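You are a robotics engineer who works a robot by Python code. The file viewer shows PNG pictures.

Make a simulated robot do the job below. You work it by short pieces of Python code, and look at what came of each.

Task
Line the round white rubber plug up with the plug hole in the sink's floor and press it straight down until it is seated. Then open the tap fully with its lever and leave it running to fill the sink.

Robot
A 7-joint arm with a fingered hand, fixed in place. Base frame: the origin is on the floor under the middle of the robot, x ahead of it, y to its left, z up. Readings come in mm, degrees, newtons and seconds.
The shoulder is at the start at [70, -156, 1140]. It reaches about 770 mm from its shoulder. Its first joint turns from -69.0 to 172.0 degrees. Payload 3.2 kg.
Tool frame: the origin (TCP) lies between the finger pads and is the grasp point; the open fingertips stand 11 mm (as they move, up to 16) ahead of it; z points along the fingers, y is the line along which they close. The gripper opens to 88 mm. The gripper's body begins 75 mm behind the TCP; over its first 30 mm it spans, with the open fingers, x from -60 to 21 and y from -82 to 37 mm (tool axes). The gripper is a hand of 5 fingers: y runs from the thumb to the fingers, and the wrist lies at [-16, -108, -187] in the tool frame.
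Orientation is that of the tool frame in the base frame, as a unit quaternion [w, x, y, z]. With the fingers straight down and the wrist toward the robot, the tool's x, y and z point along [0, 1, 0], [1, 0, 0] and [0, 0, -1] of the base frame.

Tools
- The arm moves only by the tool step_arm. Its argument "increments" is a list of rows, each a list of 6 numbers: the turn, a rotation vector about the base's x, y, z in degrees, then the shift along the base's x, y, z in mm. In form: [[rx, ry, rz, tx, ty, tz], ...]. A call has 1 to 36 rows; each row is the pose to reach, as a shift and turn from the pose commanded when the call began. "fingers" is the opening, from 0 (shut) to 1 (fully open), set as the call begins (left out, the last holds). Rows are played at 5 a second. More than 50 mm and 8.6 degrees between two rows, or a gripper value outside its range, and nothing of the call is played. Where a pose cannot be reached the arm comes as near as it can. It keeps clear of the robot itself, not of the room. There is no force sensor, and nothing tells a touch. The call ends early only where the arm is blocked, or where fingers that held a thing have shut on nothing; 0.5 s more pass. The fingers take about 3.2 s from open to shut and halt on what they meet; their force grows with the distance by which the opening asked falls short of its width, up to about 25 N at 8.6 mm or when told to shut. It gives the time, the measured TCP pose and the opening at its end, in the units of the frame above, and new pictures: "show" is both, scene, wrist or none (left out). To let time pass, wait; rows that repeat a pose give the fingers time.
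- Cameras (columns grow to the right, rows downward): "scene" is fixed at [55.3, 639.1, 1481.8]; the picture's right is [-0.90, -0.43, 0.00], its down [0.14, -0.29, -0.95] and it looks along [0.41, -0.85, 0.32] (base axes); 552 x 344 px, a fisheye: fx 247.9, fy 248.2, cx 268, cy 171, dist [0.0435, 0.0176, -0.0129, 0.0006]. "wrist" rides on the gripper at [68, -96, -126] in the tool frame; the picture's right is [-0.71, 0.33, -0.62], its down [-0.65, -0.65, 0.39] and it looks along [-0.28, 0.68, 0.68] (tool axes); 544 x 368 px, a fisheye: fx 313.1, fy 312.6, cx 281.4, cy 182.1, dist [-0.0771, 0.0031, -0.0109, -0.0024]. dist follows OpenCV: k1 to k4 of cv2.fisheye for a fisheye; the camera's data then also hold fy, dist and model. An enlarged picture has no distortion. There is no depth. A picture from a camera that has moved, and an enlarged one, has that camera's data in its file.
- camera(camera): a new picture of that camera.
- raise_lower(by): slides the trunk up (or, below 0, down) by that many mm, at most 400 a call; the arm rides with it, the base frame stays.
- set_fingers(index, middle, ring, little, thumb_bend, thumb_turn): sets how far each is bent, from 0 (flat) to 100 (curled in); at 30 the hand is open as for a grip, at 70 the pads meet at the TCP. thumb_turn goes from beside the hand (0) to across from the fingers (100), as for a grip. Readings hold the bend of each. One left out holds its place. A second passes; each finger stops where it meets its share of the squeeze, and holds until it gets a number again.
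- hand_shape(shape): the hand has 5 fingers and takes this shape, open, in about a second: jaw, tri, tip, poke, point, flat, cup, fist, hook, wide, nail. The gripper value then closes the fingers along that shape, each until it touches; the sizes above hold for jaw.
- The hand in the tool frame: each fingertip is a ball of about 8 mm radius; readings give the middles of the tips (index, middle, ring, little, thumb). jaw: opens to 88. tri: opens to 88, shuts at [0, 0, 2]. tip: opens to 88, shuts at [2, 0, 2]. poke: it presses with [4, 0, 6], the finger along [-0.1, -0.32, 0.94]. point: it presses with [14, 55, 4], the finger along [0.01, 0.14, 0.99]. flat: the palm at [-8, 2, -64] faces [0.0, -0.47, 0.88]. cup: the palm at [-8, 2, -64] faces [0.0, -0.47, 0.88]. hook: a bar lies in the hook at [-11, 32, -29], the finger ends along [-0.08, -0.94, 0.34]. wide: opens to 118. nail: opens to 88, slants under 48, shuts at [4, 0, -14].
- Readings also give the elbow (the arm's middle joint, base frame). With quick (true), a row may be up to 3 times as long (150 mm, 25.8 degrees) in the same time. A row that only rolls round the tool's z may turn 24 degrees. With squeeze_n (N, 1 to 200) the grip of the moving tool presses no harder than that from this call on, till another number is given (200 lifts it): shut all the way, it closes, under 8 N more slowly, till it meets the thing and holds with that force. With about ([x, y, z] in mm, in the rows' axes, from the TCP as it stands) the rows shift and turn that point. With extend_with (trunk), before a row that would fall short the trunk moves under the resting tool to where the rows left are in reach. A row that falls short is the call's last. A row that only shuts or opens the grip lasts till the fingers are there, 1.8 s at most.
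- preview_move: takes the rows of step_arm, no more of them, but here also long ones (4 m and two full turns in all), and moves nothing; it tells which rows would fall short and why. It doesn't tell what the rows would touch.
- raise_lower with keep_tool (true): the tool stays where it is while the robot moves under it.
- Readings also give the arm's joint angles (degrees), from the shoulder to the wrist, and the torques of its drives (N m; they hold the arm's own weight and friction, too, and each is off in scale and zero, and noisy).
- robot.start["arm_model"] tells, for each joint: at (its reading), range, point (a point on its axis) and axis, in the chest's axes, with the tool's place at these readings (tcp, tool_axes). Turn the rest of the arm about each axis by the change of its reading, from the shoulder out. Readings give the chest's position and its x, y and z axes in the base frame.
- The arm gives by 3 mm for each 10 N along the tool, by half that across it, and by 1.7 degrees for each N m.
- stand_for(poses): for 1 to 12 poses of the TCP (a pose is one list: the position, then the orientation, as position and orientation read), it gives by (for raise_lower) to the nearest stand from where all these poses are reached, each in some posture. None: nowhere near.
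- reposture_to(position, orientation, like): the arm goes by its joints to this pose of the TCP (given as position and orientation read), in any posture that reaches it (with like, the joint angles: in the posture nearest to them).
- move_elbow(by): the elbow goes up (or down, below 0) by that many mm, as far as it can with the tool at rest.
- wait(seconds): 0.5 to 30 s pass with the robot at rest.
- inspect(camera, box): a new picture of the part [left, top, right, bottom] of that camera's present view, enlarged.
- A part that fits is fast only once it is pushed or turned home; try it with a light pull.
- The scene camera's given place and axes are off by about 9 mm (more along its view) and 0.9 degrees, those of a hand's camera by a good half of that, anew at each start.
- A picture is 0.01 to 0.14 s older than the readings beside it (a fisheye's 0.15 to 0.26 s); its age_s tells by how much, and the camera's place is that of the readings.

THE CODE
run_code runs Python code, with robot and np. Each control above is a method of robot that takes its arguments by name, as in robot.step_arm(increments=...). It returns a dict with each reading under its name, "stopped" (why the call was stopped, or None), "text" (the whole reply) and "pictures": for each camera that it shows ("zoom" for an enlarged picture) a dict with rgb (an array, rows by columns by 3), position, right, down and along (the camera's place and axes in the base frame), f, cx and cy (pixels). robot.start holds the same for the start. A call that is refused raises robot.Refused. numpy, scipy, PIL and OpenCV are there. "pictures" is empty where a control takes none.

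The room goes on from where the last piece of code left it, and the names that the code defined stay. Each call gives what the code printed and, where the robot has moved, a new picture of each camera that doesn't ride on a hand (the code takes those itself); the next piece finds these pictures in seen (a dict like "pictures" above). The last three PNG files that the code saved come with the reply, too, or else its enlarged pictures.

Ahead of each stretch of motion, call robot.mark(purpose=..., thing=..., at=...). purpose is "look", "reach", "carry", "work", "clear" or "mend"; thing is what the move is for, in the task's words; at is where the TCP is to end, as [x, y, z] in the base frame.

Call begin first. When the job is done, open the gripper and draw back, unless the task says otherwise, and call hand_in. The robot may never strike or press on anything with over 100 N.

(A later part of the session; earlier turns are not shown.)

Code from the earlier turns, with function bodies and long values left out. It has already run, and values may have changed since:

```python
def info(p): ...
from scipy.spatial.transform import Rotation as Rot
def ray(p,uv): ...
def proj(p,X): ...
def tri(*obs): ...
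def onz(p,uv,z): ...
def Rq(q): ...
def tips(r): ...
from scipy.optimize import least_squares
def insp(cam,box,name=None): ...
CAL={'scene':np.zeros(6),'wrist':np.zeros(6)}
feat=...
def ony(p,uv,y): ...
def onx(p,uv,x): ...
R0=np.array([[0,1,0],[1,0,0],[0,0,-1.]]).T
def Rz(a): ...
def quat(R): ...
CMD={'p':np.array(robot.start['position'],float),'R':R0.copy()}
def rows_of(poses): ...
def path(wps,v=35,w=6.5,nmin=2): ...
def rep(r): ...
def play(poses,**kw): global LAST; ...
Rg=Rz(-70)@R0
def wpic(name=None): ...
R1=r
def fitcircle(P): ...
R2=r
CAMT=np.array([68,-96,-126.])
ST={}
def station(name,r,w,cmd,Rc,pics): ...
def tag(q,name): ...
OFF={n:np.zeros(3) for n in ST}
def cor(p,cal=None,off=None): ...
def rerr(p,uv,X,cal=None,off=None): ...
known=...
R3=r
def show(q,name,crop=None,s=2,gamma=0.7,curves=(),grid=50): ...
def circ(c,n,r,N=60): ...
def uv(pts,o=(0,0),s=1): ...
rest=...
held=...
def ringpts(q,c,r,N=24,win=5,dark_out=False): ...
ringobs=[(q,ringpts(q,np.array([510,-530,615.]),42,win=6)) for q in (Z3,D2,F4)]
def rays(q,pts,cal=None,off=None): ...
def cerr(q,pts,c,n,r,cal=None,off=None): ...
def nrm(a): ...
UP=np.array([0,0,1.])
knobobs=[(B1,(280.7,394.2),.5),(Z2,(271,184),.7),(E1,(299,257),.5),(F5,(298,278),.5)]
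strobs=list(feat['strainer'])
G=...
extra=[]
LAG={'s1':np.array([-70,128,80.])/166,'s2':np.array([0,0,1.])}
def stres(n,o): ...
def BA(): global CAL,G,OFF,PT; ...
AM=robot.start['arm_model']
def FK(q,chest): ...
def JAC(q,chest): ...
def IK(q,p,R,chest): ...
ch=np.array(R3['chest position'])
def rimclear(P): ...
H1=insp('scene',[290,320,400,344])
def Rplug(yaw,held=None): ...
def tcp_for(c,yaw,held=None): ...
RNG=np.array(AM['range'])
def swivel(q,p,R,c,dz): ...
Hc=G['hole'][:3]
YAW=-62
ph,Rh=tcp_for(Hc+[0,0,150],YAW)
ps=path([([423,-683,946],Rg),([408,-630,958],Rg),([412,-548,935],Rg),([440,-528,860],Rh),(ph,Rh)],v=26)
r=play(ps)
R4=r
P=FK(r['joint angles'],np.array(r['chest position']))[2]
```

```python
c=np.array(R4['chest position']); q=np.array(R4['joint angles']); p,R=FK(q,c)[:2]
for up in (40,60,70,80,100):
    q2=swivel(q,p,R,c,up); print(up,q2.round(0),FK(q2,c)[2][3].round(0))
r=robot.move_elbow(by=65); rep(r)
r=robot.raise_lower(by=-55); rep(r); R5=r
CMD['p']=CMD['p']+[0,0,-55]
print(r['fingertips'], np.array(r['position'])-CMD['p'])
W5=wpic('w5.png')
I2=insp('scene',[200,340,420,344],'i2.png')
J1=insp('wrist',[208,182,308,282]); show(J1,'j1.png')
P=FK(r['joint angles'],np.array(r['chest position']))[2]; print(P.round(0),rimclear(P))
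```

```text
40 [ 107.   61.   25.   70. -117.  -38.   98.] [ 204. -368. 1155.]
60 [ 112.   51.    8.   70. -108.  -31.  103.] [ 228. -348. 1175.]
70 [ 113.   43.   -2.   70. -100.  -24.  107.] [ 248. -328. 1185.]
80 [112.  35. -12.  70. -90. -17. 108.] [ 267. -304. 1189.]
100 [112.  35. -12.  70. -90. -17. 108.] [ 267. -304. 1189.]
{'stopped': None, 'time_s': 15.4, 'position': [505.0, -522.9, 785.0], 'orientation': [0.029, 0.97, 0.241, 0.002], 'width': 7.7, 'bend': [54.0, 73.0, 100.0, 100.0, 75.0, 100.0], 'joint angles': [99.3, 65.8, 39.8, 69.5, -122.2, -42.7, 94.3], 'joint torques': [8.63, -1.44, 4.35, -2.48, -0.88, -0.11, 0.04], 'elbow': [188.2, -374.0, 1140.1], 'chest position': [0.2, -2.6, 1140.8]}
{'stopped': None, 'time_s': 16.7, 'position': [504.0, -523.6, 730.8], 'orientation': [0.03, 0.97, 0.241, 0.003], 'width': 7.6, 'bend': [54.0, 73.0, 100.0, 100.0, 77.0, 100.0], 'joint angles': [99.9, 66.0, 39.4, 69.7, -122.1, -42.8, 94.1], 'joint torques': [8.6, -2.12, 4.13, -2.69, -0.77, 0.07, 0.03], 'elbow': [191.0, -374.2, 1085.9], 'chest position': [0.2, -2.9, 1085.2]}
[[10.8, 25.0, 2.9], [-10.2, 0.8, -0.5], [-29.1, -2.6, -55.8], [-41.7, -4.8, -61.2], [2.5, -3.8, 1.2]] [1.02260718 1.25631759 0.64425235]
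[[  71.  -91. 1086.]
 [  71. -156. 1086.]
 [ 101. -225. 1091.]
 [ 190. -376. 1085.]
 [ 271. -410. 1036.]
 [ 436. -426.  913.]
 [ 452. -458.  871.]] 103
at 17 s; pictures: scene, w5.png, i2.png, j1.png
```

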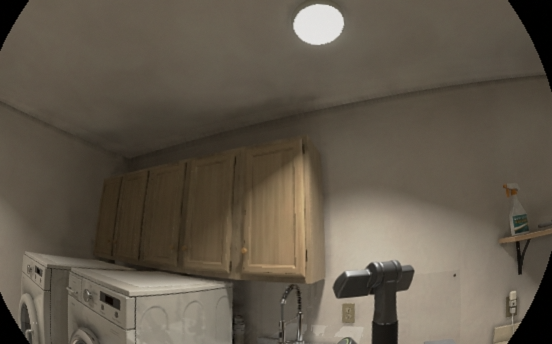

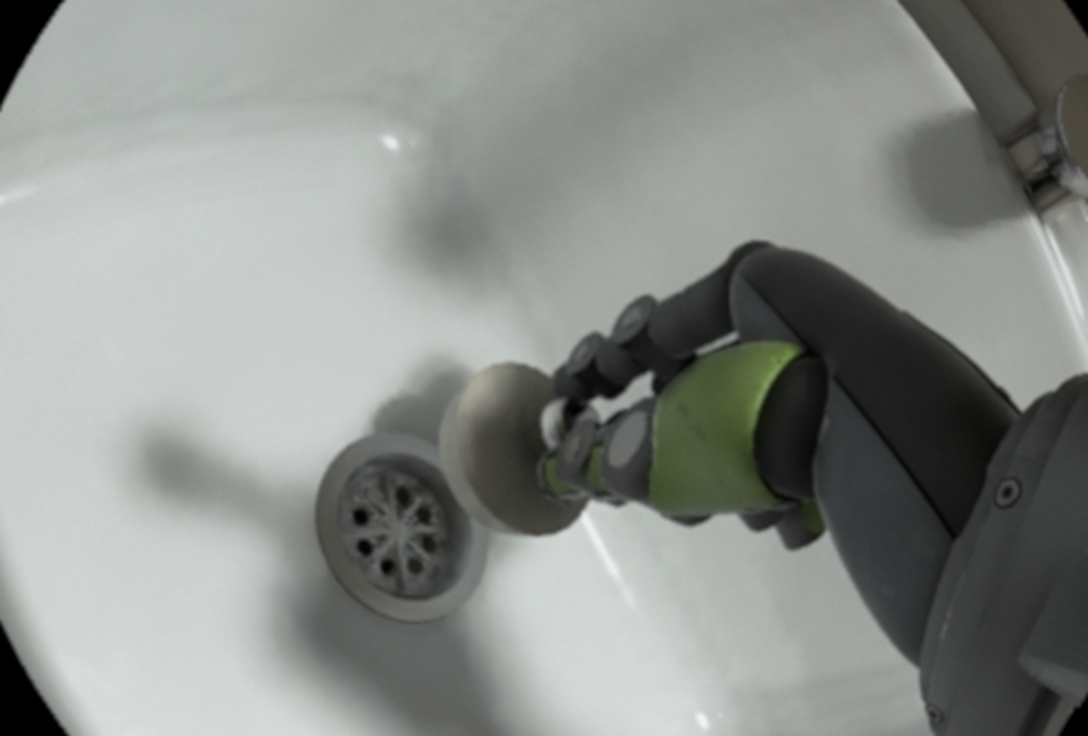

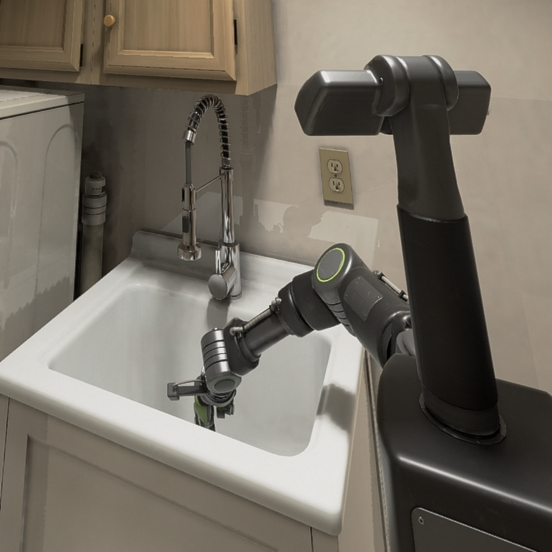

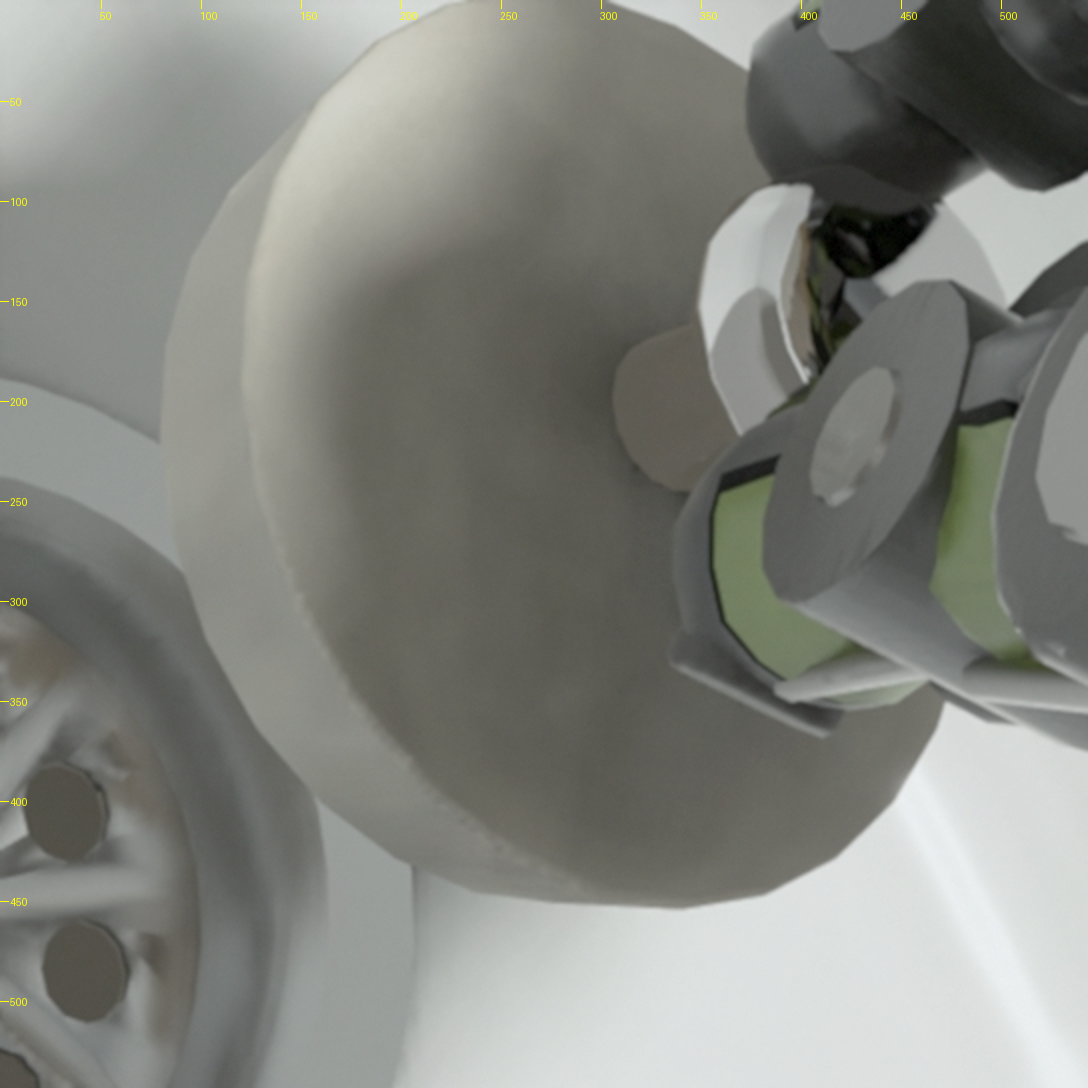

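```python
J2=insp('wrist',[148,208,258,318]); J3=insp('wrist',[208,172,308,272])
station('s5',R5,dict(W5),CMD['p']+[.5,.5,0],Rh,[W5,J1,J2,J3]); OFF['s5']=np.zeros(3)
held5=[(J1,'top',uv([(470,3),(380,42),(318,100),(270,200),(245,320),(250,430),(280,550),(335,670),(410,765),(495,845),(590,890),(680,908),(765,893),(835,858),(893,800),(938,720),(680,30),(745,68)],s=2)),
       (J1,'bot',uv([(232,190),(192,258),(167,345),(162,440),(172,530),(205,635),(255,725),(322,805),(397,857),(475,890)],s=2))]
def fitplug(obs,x0,st):
    r1,r2,h,hk=G['dims']
    def res(x):
        c=ST[st]['p']+OFF[st]+ST[st]['R']@x[:3]; n=-ST[st]['R']@nrm(x[3:])
        return np.concatenate([cerr(q,p,c-n*h*(k=='bot'),n,r1 if k=='top' else r2) for q,k,p in obs])
    s=least_squares(res,x0,x_scale='jac'); x=s.x
    c=ST[st]['p']+OFF[st]+ST[st]['R']@x[:3]; n=-ST[st]['R']@nrm(x[3:])
    print('in tool',x[:3].round(1),'tilt',np.degrees(np.arctan(x[3:])).round(1),'rms',np.sqrt(np.mean(s.fun**2)).round(2),'world',c.round(1),n.round(3),'head mid in tool',(x[:3]-nrm(x[3:])*(hk-4)).round(1)); return x,c,n
x3=fitplug(held[2:],G['held'],'s3')
x5,c5,n5=fitplug(held5,G['held'],'s5')
def plugcurves(c,n):
    r1,r2,h,hk=G['dims']; return [(circ(c,n,r1),'red'),(circ(c-n*h,n,r2),'blue'),(circ(c+n*(hk-2),n,10.2,30),'lime'),(circ(c+n*4,n,4.7,20),'cyan')]
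H=G['hole']
show(J2,'j2.png',curves=[(circ(H[:3],UP,H[3]),'red'),([H[:3]-UP*H[4]],'red')])
show(J3,'j3.png',curves=plugcurves(c5,n5))
```

```text
in tool [ 1.9  7.  19.6] tilt [ 0.8 -3.4] rms 0.12 world [ 429.1 -689.   906. ] [ 0.007 -0.061  0.998] head mid in tool [ 1.6  8.3 -1. ]
in tool [ 5.  10.6 22.6] tilt [ 3.  -0.5] rms 0.1 world [ 513.1 -532.   709.3] [-0.063  0.025  0.998] head mid in tool [ 3.9 10.7  1.9]
at 17 s; pictures: j2.png, j3.png
```

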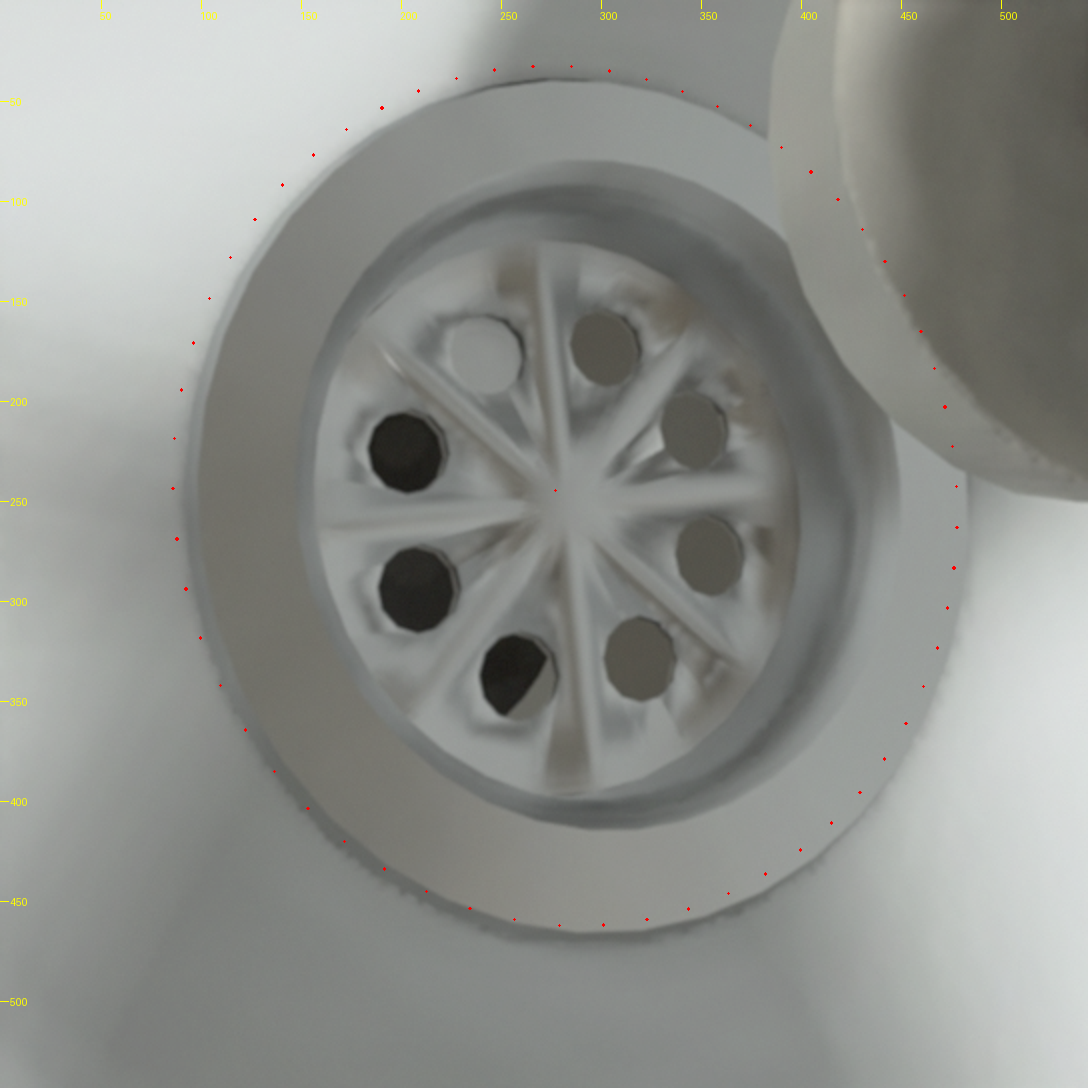

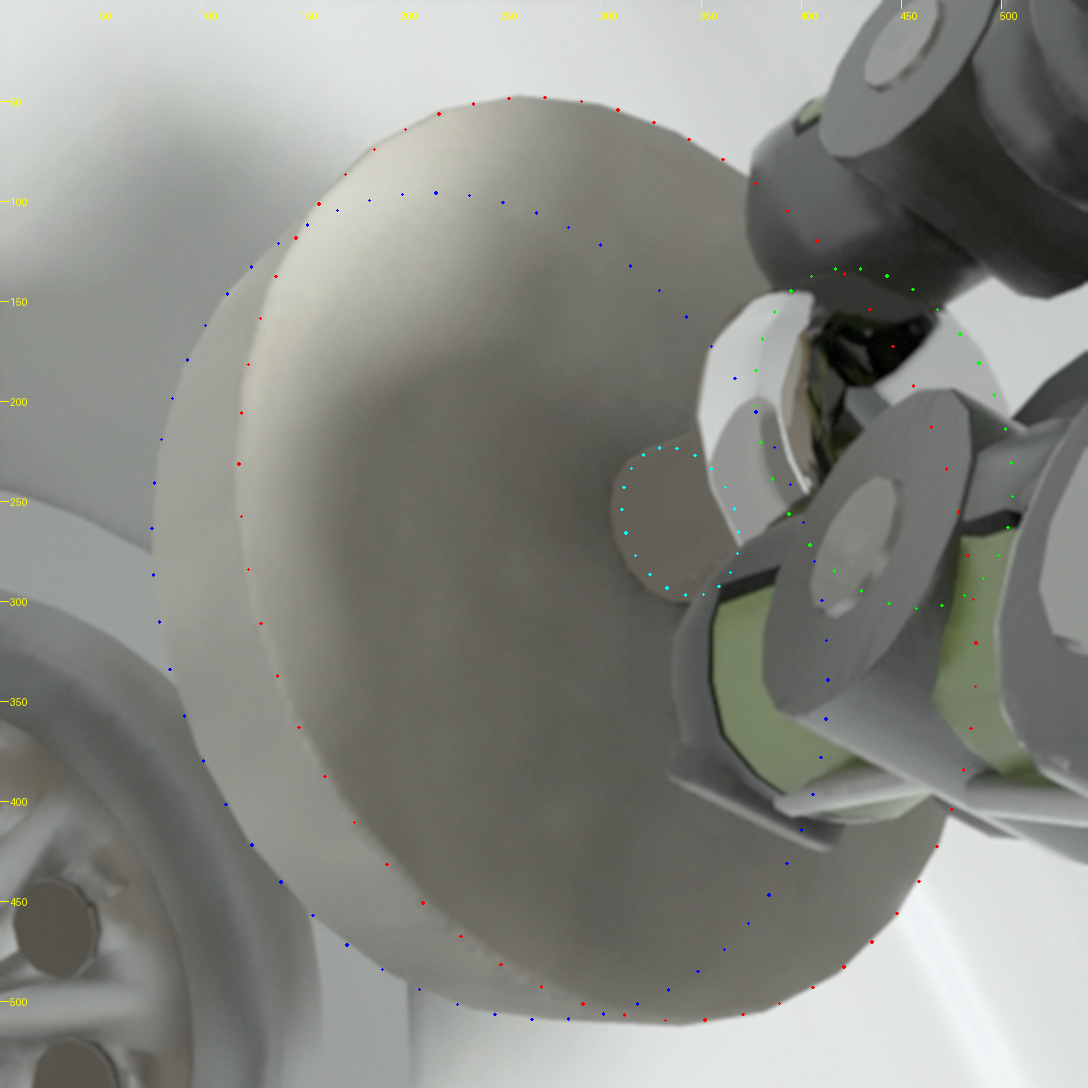

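```python
outer5=uv([(560,79),(470,93),(370,142),(280,230),(220,345),(195,480),(210,630),(270,770),(360,865),(470,920),(590,932),(700,918),(800,862),(890,765),(945,650),(968,520),(680,95),(760,135)],s=2)
inner5=uv([(580,160),(470,185),(370,270),(310,400),(300,520),(330,650),(400,750),(500,812),(610,829),(720,805),(820,720),(885,600),(900,490),(700,182),(780,240)],s=2)
ringobs+= [(J2,outer5),(J2,outer5)]; strobs.append((J2,(283,252),.7)); LAG['s5']=UP
BA()
x5,c5,n5=fitplug(held5,x5,'s5')
H=G['hole']; Hc=H[:3]
print('inner',fitcircle([onz(cor(J2),u,H[2]) for u in inner5])); print('outer',fitcircle([onz(cor(J2),u,H[2]) for u in outer5]))
c=np.array(R5['chest position'])
for yaw in (-56,-62,-68):
    q=R5['joint angles']
    for p,R in path([tcp_for(Hc+[0,0,25],yaw,x5),tcp_for(Hc+[0,0,-5],yaw,x5)],v=10): q,e=IK(q,p,R,c)
    P=FK(q,c)[2]; print(yaw,q.round(0),P[3].round(0),P[5].round(0),rimclear(P))
print(robot.preview_move(increments=rows_of([tcp_for(Hc+[0,0,25],-62,x5),tcp_for(Hc+[0,0,-20],-62,x5)]))['text'])
```

```text
scene [-0.   -4.92  9.46  0.08 -0.14 -0.44] sd [3.93 4.23 6.57 0.19 0.24 0.21]
wrist [-3.28  0.5  -9.95 -0.36  0.14 -0.61] sd [0.87 1.11 2.28 0.2  0.13 0.18]
o_s0 [ 0.01 -0.23  0.11] sd [0.58 0.6  0.56]
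o_s1 [ 0.49 -1.17 -1.37] sd [0.46 0.65 0.72]
o_s2 [-0.2   0.01  4.66] sd [0.41 0.54 0.74]
o_s3 [ 0.18 -0.05  0.24] sd [0.45 0.57 0.54]
o_s5 [0.24 0.13 2.07] sd [0.56 0.56 1.95]
rest [ 425.27 -684.5   904.78] sd [0.8  1.64 1.63]
dims [29.34 27.25 12.67 24.69] sd [0.18 0.25 0.28 0.43]
held [ 2.18  6.62 18.99  0.01 -0.06] sd [0.96 1.62 1.67 0.01 0.01]
hole [ 506.62 -531.18  618.95   43.46   11.3 ] sd [1.01 1.87 2.15 0.21 1.13]
p_collar [ 520.95 -498.07 1253.82] sd [3.06 3.17 1.99]
p_fl [ 795.49 -238.32  901.35] sd [9.27 6.36 7.16]
p_fr [ 215.6  -238.44  900.84] sd [4.71 5.73 7.8 ]
p_levertop [ 507.55 -627.89 1002.4 ] sd [1.22 2.31 1.99]
p_drumface [ 509.43 -622.18  935.82] sd [1.32 2.5  2.38]
{'prior': (13.4, 12), 'st': (2.6, 15), 'known': (4.1, 27), 'feat': (4.3, 36), 'rest': (20.3, 60), 'held': (6.5, 48), 'ring': (4.6, 120)}
in tool [ 5.1 10.4 22.3] tilt [ 2.9 -0.5] rms 0.1 world [ 513.4 -531.6  711.6] [-0.06   0.025  0.998] head mid in tool [ 4.1 10.6  1.7]
inner (array([ 506.5, -531.5]), np.float64(68.1), array([ 0.1,  0.1, -0.5, -0.7, -0.3,  0.4,  0.7,  0.4, -0.1, -0.1, -0.7, -0.2,  0.3,  0.6, -0.1]))
outer (array([ 506.6, -531.2]), np.float64(86.8), array([ 0.1, -0. , -0.4, -0.6, -0.5, -0.4,  0.1,  0.8,  0.9,  0.4, -0.3, -0.1, -0.4, -0.6, -0.4,  0.4,  0.6,  0.4]))
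-56 [  77.   52.   41.   48. -109.  -26.   88.] [ 228. -342. 1028.] [ 430. -438.  823.] 57
-62 [  76.   50.   42.   46. -107.  -31.   91.] [ 234. -336. 1024.] [ 441. -430.  823.] 60
-68 [  75.   48.   44.   42. -104.  -35.   93.] [ 240. -328. 1018.] [ 451. -424.  823.] 63
every row is in reach
fingertips at the last pose, as now bent (base frame): [[520.0, -540.0, 618.0], [490.0, -529.0, 622.0], [474.0, -533.0, 679.0], [462.0, -537.0, 684.0], [499.0, -519.0, 619.0]]
at 17 s; pictures: scene
```

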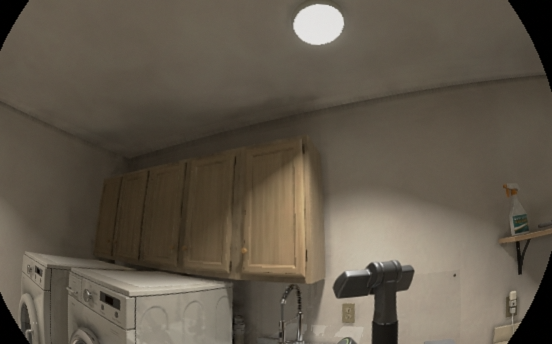

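```python
YAW=-64
pa,Ra=tcp_for(Hc+[0,0,22],YAW,x5)
robot.mark(purpose='carry',thing='round white rubber plug',at=pa.round(0).tolist())
ps=path([(pa+[0,0,1],Ra)],v=16)+[(pa,Ra)]
r=play(ps); R6=r; print(r['fingertips'])
W6=wpic()
K1=insp('wrist',[185,172,315,302])
station('s6',R6,dict(W6),CMD['p']+[.5,.5,0],Ra,[W6,K1]); OFF['s6']=np.zeros(3)
c6=ST['s6']['p']+ST['s6']['R']@x5[:3]; n6=-ST['s6']['R']@nrm(x5[3:])
show(K1,'k1.png',curves=plugcurves(c6,n6)+[(circ(Hc,UP,H[3]),'red'),(circ(Hc,UP,34),'yellow')])
I3=insp('scene',[230,343,420,344],'i3.png')
P=FK(r['joint angles'],np.array(r['chest position']))[2]; print(P.round(0),rimclear(P))
```

```text
{'stopped': None, 'time_s': 18.4, 'position': [499.5, -522.9, 662.9], 'orientation': [0.011, 0.974, 0.226, -0.022], 'width': 4.6, 'bend': [56.0, 73.0, 100.0, 100.0, 73.0, 100.0], 'joint angles': [84.3, 54.3, 39.9, 53.8, -110.2, -35.8, 93.8], 'joint torques': [9.83, 0.17, 2.59, -3.47, -0.86, -0.02, 0.08], 'elbow': [227.6, -349.8, 1049.0], 'chest position': [0.4, -2.9, 1085.2]}
meas-cmd [ 1.1  0.5 -0.5] [-0.05 -0.15  0.13]
[[11.7, 21.8, 3.0], [-10.4, -0.5, -1.3], [-29.1, -2.6, -55.8], [-41.7, -4.8, -61.2], [2.4, -6.0, 1.6]]
[[  71.  -91. 1086.]
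 [  71. -156. 1086.]
 [ 114. -217. 1081.]
 [ 228. -348. 1049.]
 [ 301. -390.  994.]
 [ 445. -426.  852.]
 [ 458. -458.  808.]] 78
at 18 s; pictures: scene, k1.png, i3.png
```

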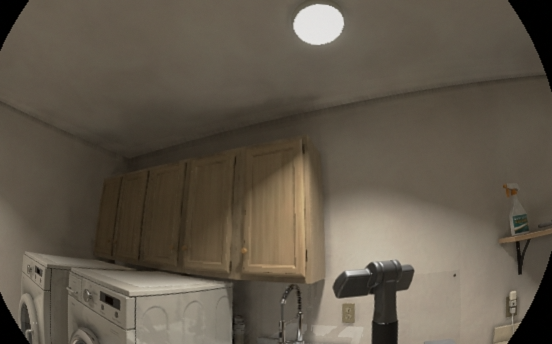

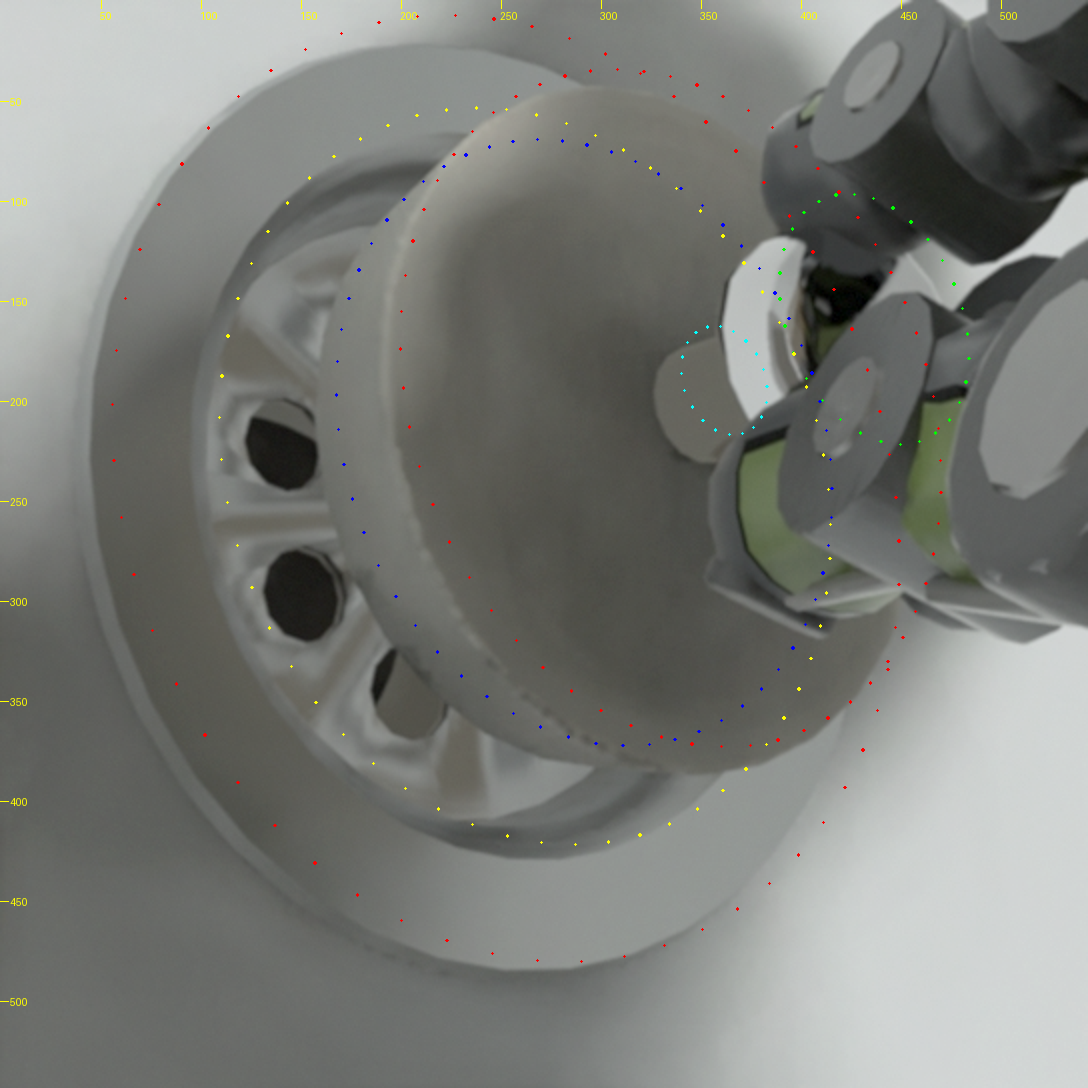

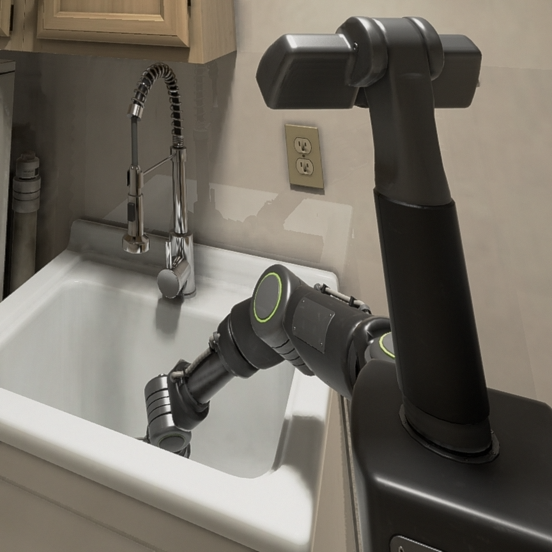

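```python
held6=[(K1,'top',uv([(590,86),(525,100),(470,135),(420,200),(390,290),(385,380),(398,470),(430,560),(490,662),(555,720),(640,765),(700,773),(770,765),(825,738),(868,692),(895,630),(680,98),(750,137)],s=2)),
       (K1,'bot',uv([(375,220),(343,270),(322,335),(318,410),(328,480),(350,560),(395,640),(447,702),(505,740),(560,760)],s=2))]
outer6=uv([(440,43),(340,57),(240,105),(160,195),(108,310),(90,440),(110,590),(170,730),(260,850),(380,937),(520,970),(630,958),(725,910),(795,825),(840,725),(540,65)],s=2)
inner6=uv([(440,133),(360,150),(280,200),(220,295),(193,420),(205,560),(255,685),(335,780),(440,843),(540,858),(630,843),(710,790)],s=2)
def fitring(q,outer,inner):
    s=least_squares(lambda x:np.concatenate([cerr(q,outer,x,UP,H[3])]+([cerr(q,inner,x,UP,34.05)] if inner else [])),Hc); print('ring',s.x.round(1),np.sqrt(np.mean(s.fun**2)).round(2)); return s.x
x6,c6,n6=fitplug(held6,x5,'s6'); h6=fitring(K1,outer6,inner6)
print('plug-hole',(c6-h6).round(1))
s=least_squares(lambda x:np.concatenate([cerr(K1,outer6,x[:3],nrm(x[3:5]),H[3]),cerr(K1,inner6,x[:3]+UP*x[5],nrm(x[3:5]),34.05)]),np.r_[Hc,0,0,0]); print(s.x.round(3),np.sqrt(np.mean(s.fun**2)))
s=least_squares(lambda x:np.concatenate([cerr(J2,outer5,x[:3],nrm(x[3:5]),H[3]),cerr(J2,inner5,x[:3]+UP*x[5],nrm(x[3:5]),34.05)]),np.r_[Hc,0,0,0]); print(s.x.round(3),np.sqrt(np.mean(s.fun**2)))
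```

```text
in tool [ 5.7  7.5 22. ] tilt [ 4.4 -0.8] rms 0.22 world [ 506.6 -527.2  641.1] [-0.025 -0.014  1.   ] head mid in tool [4.1 7.8 1.3]
ring [ 505.9 -531.7  613. ] 0.25
plug-hole [ 0.7  4.6 28.1]
[ 505.893 -531.478  613.446   -0.003   -0.013   -0.782] 0.20553952118137878
[ 506.312 -532.31   617.002   -0.036    0.029    0.512] 0.233884584552304
at 18 s; pictures: none, as the robot has not moved
```

```python
Hx=np.array([506.0,-531.6,617.])
bias=ST['s6']['p']-CMD['p']; print(bias)
pb,Rb=tcp_for(Hx-bias,YAW,x6)
robot.mark(purpose='work',thing='round white rubber plug',at=pb.round(0).tolist())
def force(r,r0):
    J=JAC(r['joint angles'],np.array(r['chest position']))[:3]/1000
    return np.linalg.lstsq(J.T,np.array(r['joint torques'])-np.array(r0['joint torques']),rcond=None)[0].round(1)
r=play([(pb+[0,0,d],Rb) for d in (20,16,12,8.5,5.5,3,1,0,0)]); R7=r
print(r['fingertips'],'F',force(r,R6))
W7=wpic(); K2=insp('wrist',[190,165,330,305])
station('s7',R7,dict(W7),r['position'],Rb,[W7,K2]); OFF['s7']=np.zeros(3)
c7=ST['s7']['p']+ST['s7']['R']@x6[:3]; n7=-ST['s7']['R']@nrm(x6[3:])
show(K2,'k2.png',curves=plugcurves(c7,n7)+[(circ(Hx,UP,H[3]),'red'),(circ(Hx,UP,34),'yellow')])
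```

```text
[ 0.56887159  1.12981025 -0.24440071]
{'stopped': None, 'time_s': 20.3, 'position': [501.1, -524.3, 641.8], 'orientation': [0.016, 0.974, 0.225, -0.033], 'width': 4.3, 'bend': [56.0, 74.0, 100.0, 100.0, 71.0, 100.0], 'joint angles': [76.8, 48.8, 41.3, 44.0, -104.0, -33.5, 89.9], 'joint torques': [8.11, 2.83, 0.52, -3.23, -0.77, -0.67, 0.03], 'elbow': [237.5, -329.5, 1021.7], 'chest position': [0.6, -0.6, 1085.5]}
meas-cmd [2.7 3.2 2.3] [-0.04 -0.32  0.02]
[[10.9, 21.5, 2.9], [-9.8, -2.1, -1.1], [-29.1, -2.6, -55.8], [-41.7, -4.8, -61.2], [1.4, -5.9, 1.7]] F [-5.8 -0.6  1.4]
at 20 s; pictures: scene, k2.png
```

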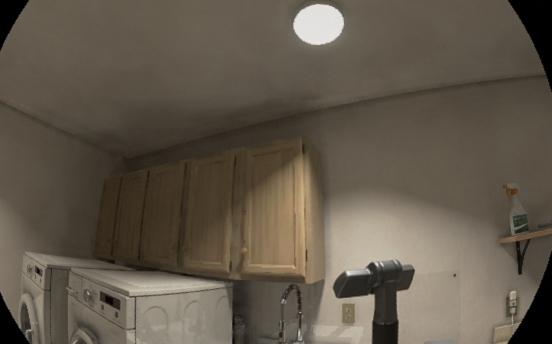

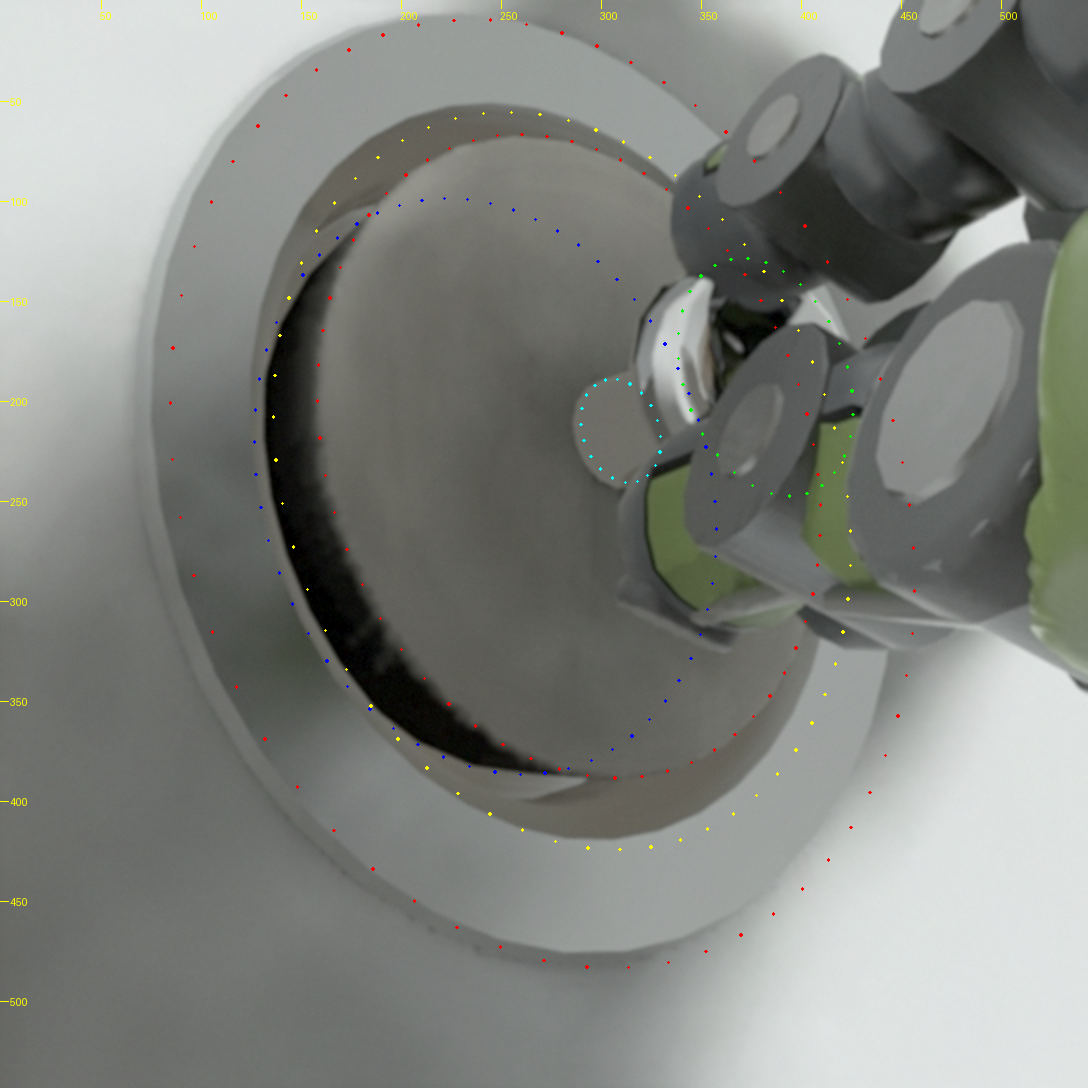

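```python
held7=[(K2,'top',uv([(520,135),(460,143),(405,175),(360,232),(330,300),(318,390),(328,490),(358,580),(410,665),(480,735),(550,768),(620,778),(690,765),(745,728),(785,675),(600,148),(660,180)],s=2))]
outer7=uv([(460,13),(370,30),(280,85),(205,180),(163,290),(152,420),(175,570),(232,705),(320,822),(430,910),(570,951),(670,940),(760,895),(830,810),(875,710),(560,30),(660,80)],s=2)
inner7=uv([(490,102),(410,120),(335,172),(280,260),(252,390),(540,828),(610,839),(690,820),(760,768),(805,690),(580,118),(660,165)],s=2)
x7,c7,n7=fitplug(held7,x6,'s7'); h7=fitring(K2,outer7,inner7); print('plug-hole',(c7-h7).round(1))
print(R7['chest axes'],R6['chest axes'], W7['raw']-Rb@CAMT-CMD['p'])
free=[robot.start,R1,R2,R4,R5,R6]
def greg(r):
    p,R,P,A=FK(r['joint angles'],np.array(r['chest position']))
    pts=[(P[2],2),(P[3],3),(P[4],5),(P[5],5),(P[6],6),(p,7),(p+R@[50,0,0],7),(p+R@[0,50,0],7)]
    Y=np.zeros((7,len(pts)))
    for k,(X,n) in enumerate(pts):
        for i in range(n): Y[i,k]=np.cross(A[i],X-P[i])[2]/1000*9.81
    return np.hstack([Y,np.eye(7)])
def gfit():
    global GM
    Y=np.vstack([greg(r) for r in free]); t=np.concatenate([r['joint torques'] for r in free]); w=np.tile([1,1,1,1,3,3,3.],len(free))
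    reg=np.diag([.05]*8+[.7]*7); GM=np.linalg.lstsq(np.vstack([Y*w[:,None],reg]),np.r_[t*w,np.zeros(15)],rcond=None)[0]
    print(GM.round(2)); print((t-Y@GM).reshape(-1,7).round(2))
gfit()
def fext(r,at=(0,0,0)):
    p,R,P,A=FK(r['joint angles'],np.array(r['chest position'])); X=p+R@np.array(at,float); J=np.cross(A,X-P)/1000; w=np.array([1,1,1,1,3,3,3.])
    dt=np.array(r['joint torques'])-greg(r)@GM; F=-np.linalg.lstsq(J*w[:,None],dt*w,rcond=None)[0]
    print('force on hand',F.round(1),'dtau',dt.round(2),'resid',(dt+J@F).round(2)); return F
fext(R7,(5,8,20))
W7b=wpic('w7.png'); I4=insp('scene',[250,343,420,344],'i4.png')
P=FK(R7['joint angles'],np.array(R7['chest position']))[2]; print(rimclear(P))
```

```text
in tool [ 5.8  7.2 21.5] tilt [ 4.4 -0.1] rms 0.09 world [ 507.9 -529.8  620.3] [-0.012  0.011  1.   ] head mid in tool [4.2 7.3 0.9]
ring [ 507.4 -531.8  615.3] 0.24
plug-hole [0.5 2.  4.9]
[[1.0, 0.0002, 0.0001], [-0.0002, 1.0, 0.0005], [-0.0001, -0.0005, 1.0]] [[1.0, 0.0, -0.0008], [0.0, 1.0, 0.0021], [0.0008, -0.0021, 1.0]] [0.98727724 1.8289486  2.96458015]
[ 1.62  1.16  0.42  0.43  0.32 -0.08  0.32  0.52  0.07 -0.27 -0.14  0.05 -0.18 -0.09 -0.13]
[[-0.28  0.25 -0.04  0.2   0.02  0.1  -0.03]
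 [ 0.34  0.45 -0.   -0.08 -0.04 -0.17  0.02]
 [-0.35 -0.2  -0.2  -0.28  0.1   0.06 -0.04]
 [ 0.61  0.06  0.04  0.34 -0.12 -0.07  0.04]
 [-0.37 -0.22 -0.01 -0.13  0.14  0.05 -0.02]
 [ 0.08 -0.48  0.14 -0.03 -0.12  0.02  0.04]]
force on hand [2.5 0.9 1.8] dtau [-1.93  1.07 -1.2   0.6  -0.07 -0.67 -0.01] resid [ 0.02 -0.18 -0.09  0.24 -0.14 -0.05  0.1 ]
67
at 20 s; pictures: w7.png, i4.png
```

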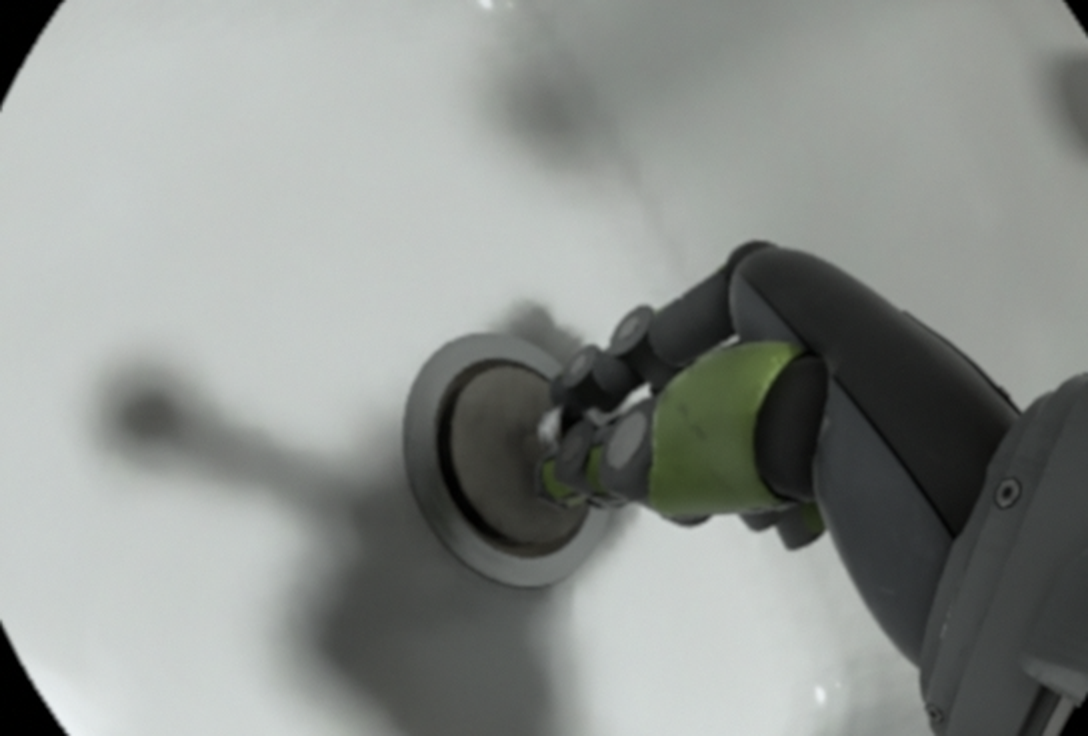

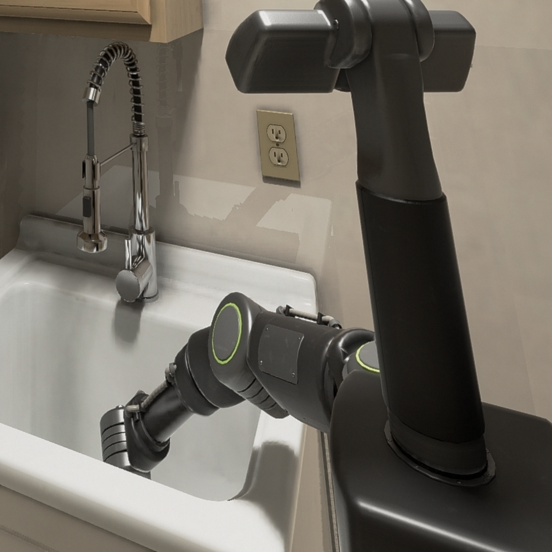

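```python
pc=pb+[1.2,0.5,0]
robot.mark(purpose='work',thing='round white rubber plug',at=(pc+[0,0,-7]).round(0).tolist())
r=play([(pc+[0,0,d],Rb) for d in (-2,-4,-5.5,-7,-7,-7)]); R8=r
print(r['fingertips']); fext(r,(5,8,20))
W8=wpic(); K3=insp('wrist',[190,165,330,305])
station('s8',R8,dict(W8),r['position'],Rb,[W8,K3]); OFF['s8']=np.zeros(3)
c8=ST['s8']['p']+ST['s8']['R']@x7[:3]; n8=-ST['s8']['R']@nrm(x7[3:])
show(K3,'k3.png',curves=plugcurves(c8,n8)+[(circ(h7,UP,H[3]),'red'),(circ(h7,UP,34),'yellow')])
```

```text
{'stopped': None, 'time_s': 21.6, 'position': [502.1, -525.3, 641.0], 'orientation': [0.019, 0.974, 0.224, -0.031], 'width': 4.9, 'bend': [56.0, 74.0, 100.0, 100.0, 70.0, 100.0], 'joint angles': [75.1, 47.5, 41.8, 41.3, -102.5, -33.0, 88.8], 'joint torques': [5.08, 2.08, 0.03, -2.19, -0.37, -0.07, 0.05], 'elbow': [240.3, -324.7, 1015.8], 'chest position': [-2.1, -0.0, 1085.6]}
meas-cmd [2.5 1.7 8.5] [-0.32 -0.62 -0.07]
[[10.1, 21.0, 2.8], [-10.3, -2.0, -2.5], [-29.1, -2.6, -55.8], [-41.7, -4.8, -61.2], [0.0, -6.3, 2.6]]
force on hand [-2.1  4.3 13.7] dtau [-5.03  0.08 -1.53  1.74  0.32 -0.09  0.  ] resid [-0.02 -0.14 -0.08 -0.11  0.02 -0.03  0.07]
at 22 s; pictures: scene, k3.png
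```

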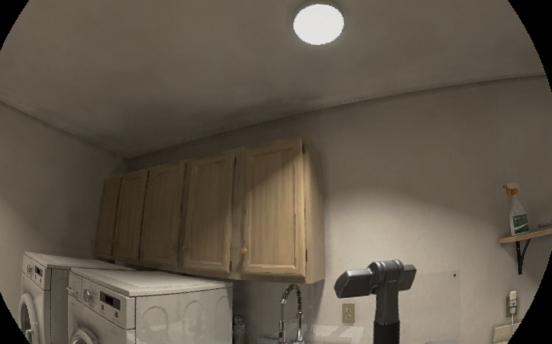

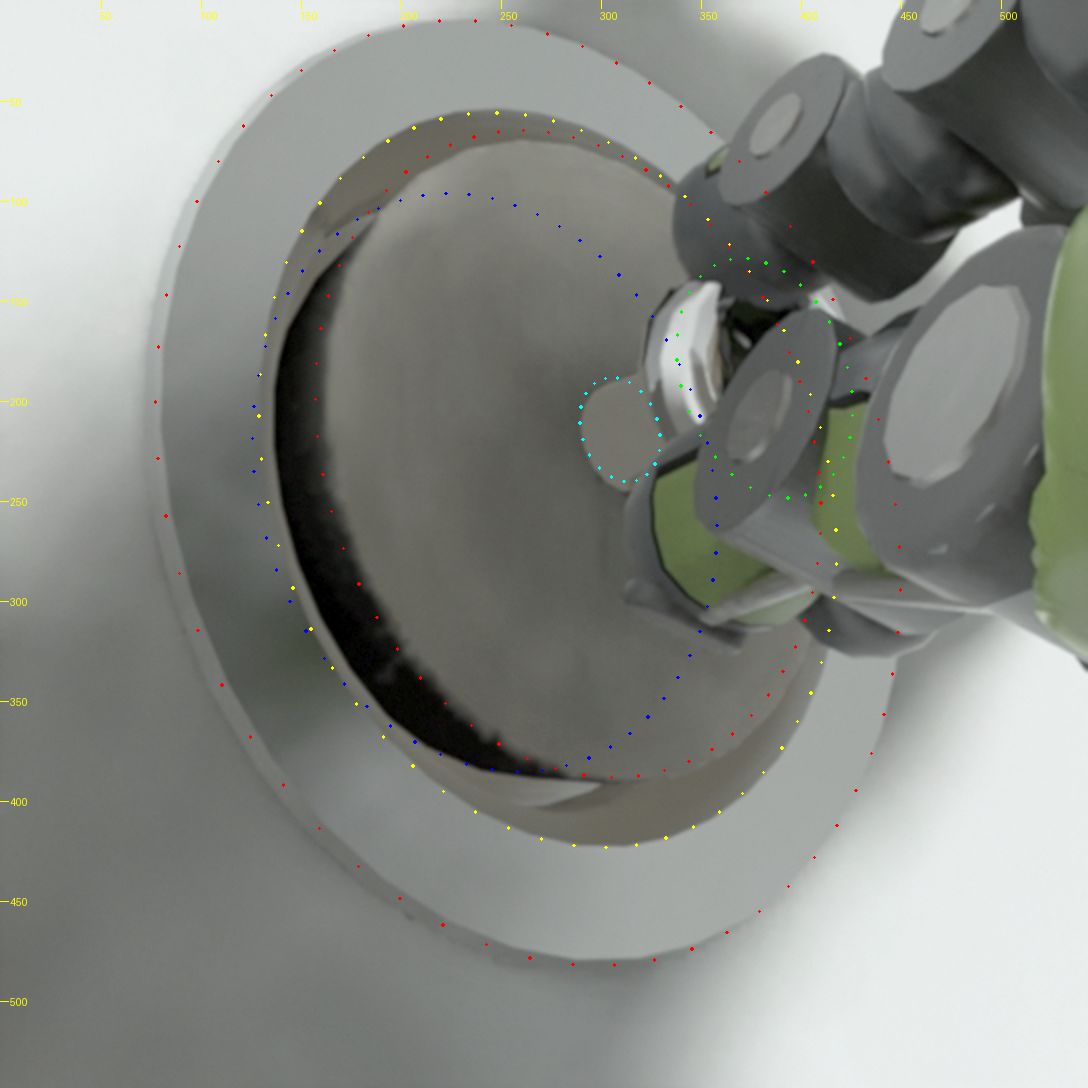

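```python
h5=fitring(J2,outer5,inner5)
def onaxis(q,u,c):
    o,d=ray(cor(q),u); t=((c-o)[:2]@d[:2])/(d[:2]@d[:2]); X=o+d*t; return (X-c).round(1)
print('strainer centre',onaxis(J2,(283,252),h5))
def concentric(q,pts,c,r0=28):
    s=least_squares(lambda x:cerr(q,pts,c+UP*x[0],UP,x[1]),[0,r0]); return s.x.round(2),np.sqrt(np.mean(s.fun**2)).round(2)
print('holes',concentric(J2,uv([(484,355),(605,347),(693,430),(710,555),(640,659),(517,676),(418,589),(407,452)],s=2),h5,17))
print('floor edge',concentric(J2,uv([(400,295),(470,256),(550,241),(630,256),(790,440),(800,540),(780,640),(720,730),(650,778)],s=2),h5))
print('plug7',concentric(K2,held7[0][2],h7))
top8=uv([(525,139),(465,149),(410,182),(368,236),(338,305),(327,395),(337,495),(367,585),(420,668),(490,738),(560,772),(630,781),(700,768),(755,730),(793,675),(605,152),(665,184)],s=2)
outer8=uv([(470,18),(380,35),(290,90),(215,185),(173,295),(162,425),(185,575),(242,710),(330,827),(440,917),(590,959),(680,947),(770,900),(840,815),(885,715),(570,35),(670,85)],s=2)
inner8=uv([(500,108),(420,126),(345,178),(290,266),(262,396),(550,835),(620,846),(700,827),(770,775),(815,697),(590,124),(665,168)],s=2)
h8=fitring(K3,outer8,inner8); print('plug8',concentric(K3,top8,h8))
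K4=insp('wrist',[212,228,272,288]); show(K4,'k4.png',gamma=.5)
```

```text
ring [ 506.6 -531.6  618.6] 0.42
strainer centre [ -0.2   0.  -11.7]
holes (array([-12.43,  18.14]), np.float64(0.06))
floor edge (array([-11.35,  28.84]), np.float64(0.35))
plug7 (array([ 2.76, 29.87]), np.float64(0.21))
ring [ 507.4 -532.4  615.6] 0.27
plug8 (array([ 2.56, 29.8 ]), np.float64(0.34))
at 22 s; pictures: k4.png
```

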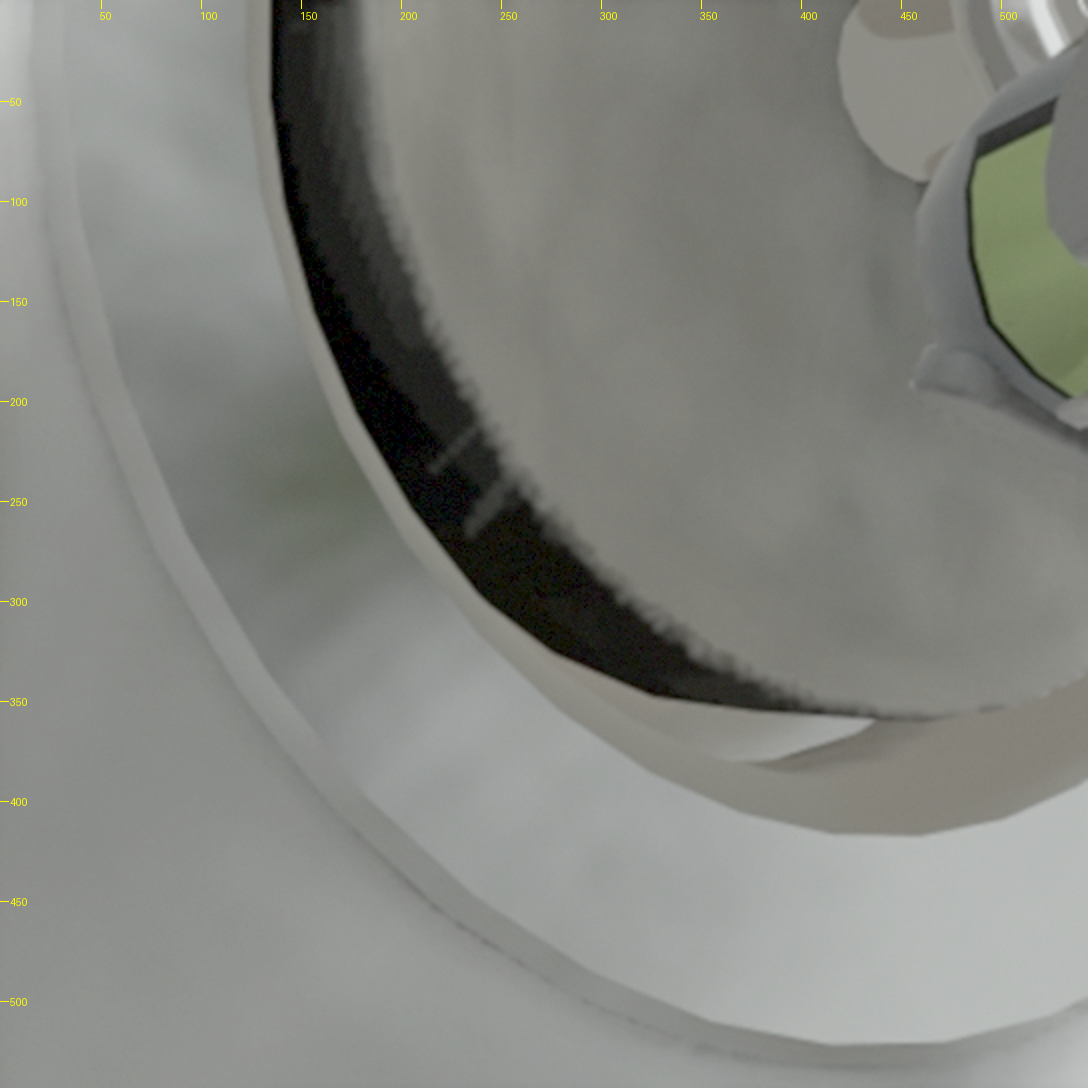

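```python
robot.mark(purpose='work',thing='round white rubber plug',at=(pc+[0,0,-15]).round(0).tolist())
r=play([(pc+[0,0,d],Rb) for d in (-9.5,-12,-14,-15,-15,-15)]); R9=r
print(r['fingertips']); fext(r,(5,8,20))
def look(name,r,x=None):
    x=x7 if x is None else x
    w=wpic(); k=insp('wrist',[190,165,330,305])
    station(name,r,dict(w),r['position'],Rb,[w,k]); OFF[name]=np.zeros(3)
    c=ST[name]['p']+ST[name]['R']@x[:3]; n=-ST[name]['R']@nrm(x[3:])
    show(k,name+'.png',curves=plugcurves(c,n)[:1]+[(circ(h8,UP,H[3]),'blue'),(circ(h8,UP,34),'yellow')]); print('tcp',ST[name]['p'].round(1)); return k
K9=look('s9',r)
```

```text
{'stopped': None, 'time_s': 22.9, 'position': [502.4, -525.4, 640.5], 'orientation': [0.022, 0.974, 0.223, -0.028], 'width': 5.0, 'bend': [57.0, 74.0, 100.0, 100.0, 70.0, 100.0], 'joint angles': [73.9, 46.6, 42.1, 39.4, -101.5, -32.5, 88.4], 'joint torques': [0.81, 1.51, -0.71, 0.36, 0.5, 0.1, -0.02], 'elbow': [242.9, -322.5, 1014.7], 'chest position': [-4.4, 3.4, 1084.2]}
meas-cmd [ 2.8  1.6 16. ] [-0.59 -1.03 -0.17]
[[10.1, 21.0, 2.8], [-10.0, -3.0, -2.4], [-29.1, -2.6, -55.8], [-41.7, -4.8, -61.2], [0.0, -6.3, 2.6]]
force on hand [-3.1  4.9 24.6] dtau [-9.35 -0.66 -2.15  4.36  1.18  0.06 -0.07] resid [ 0.08  0.34 -0.12 -0.35  0.35  0.06  0.09]
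tcp [ 502.2 -525.4  641.1]
at 23 s; pictures: scene, s9.png
```

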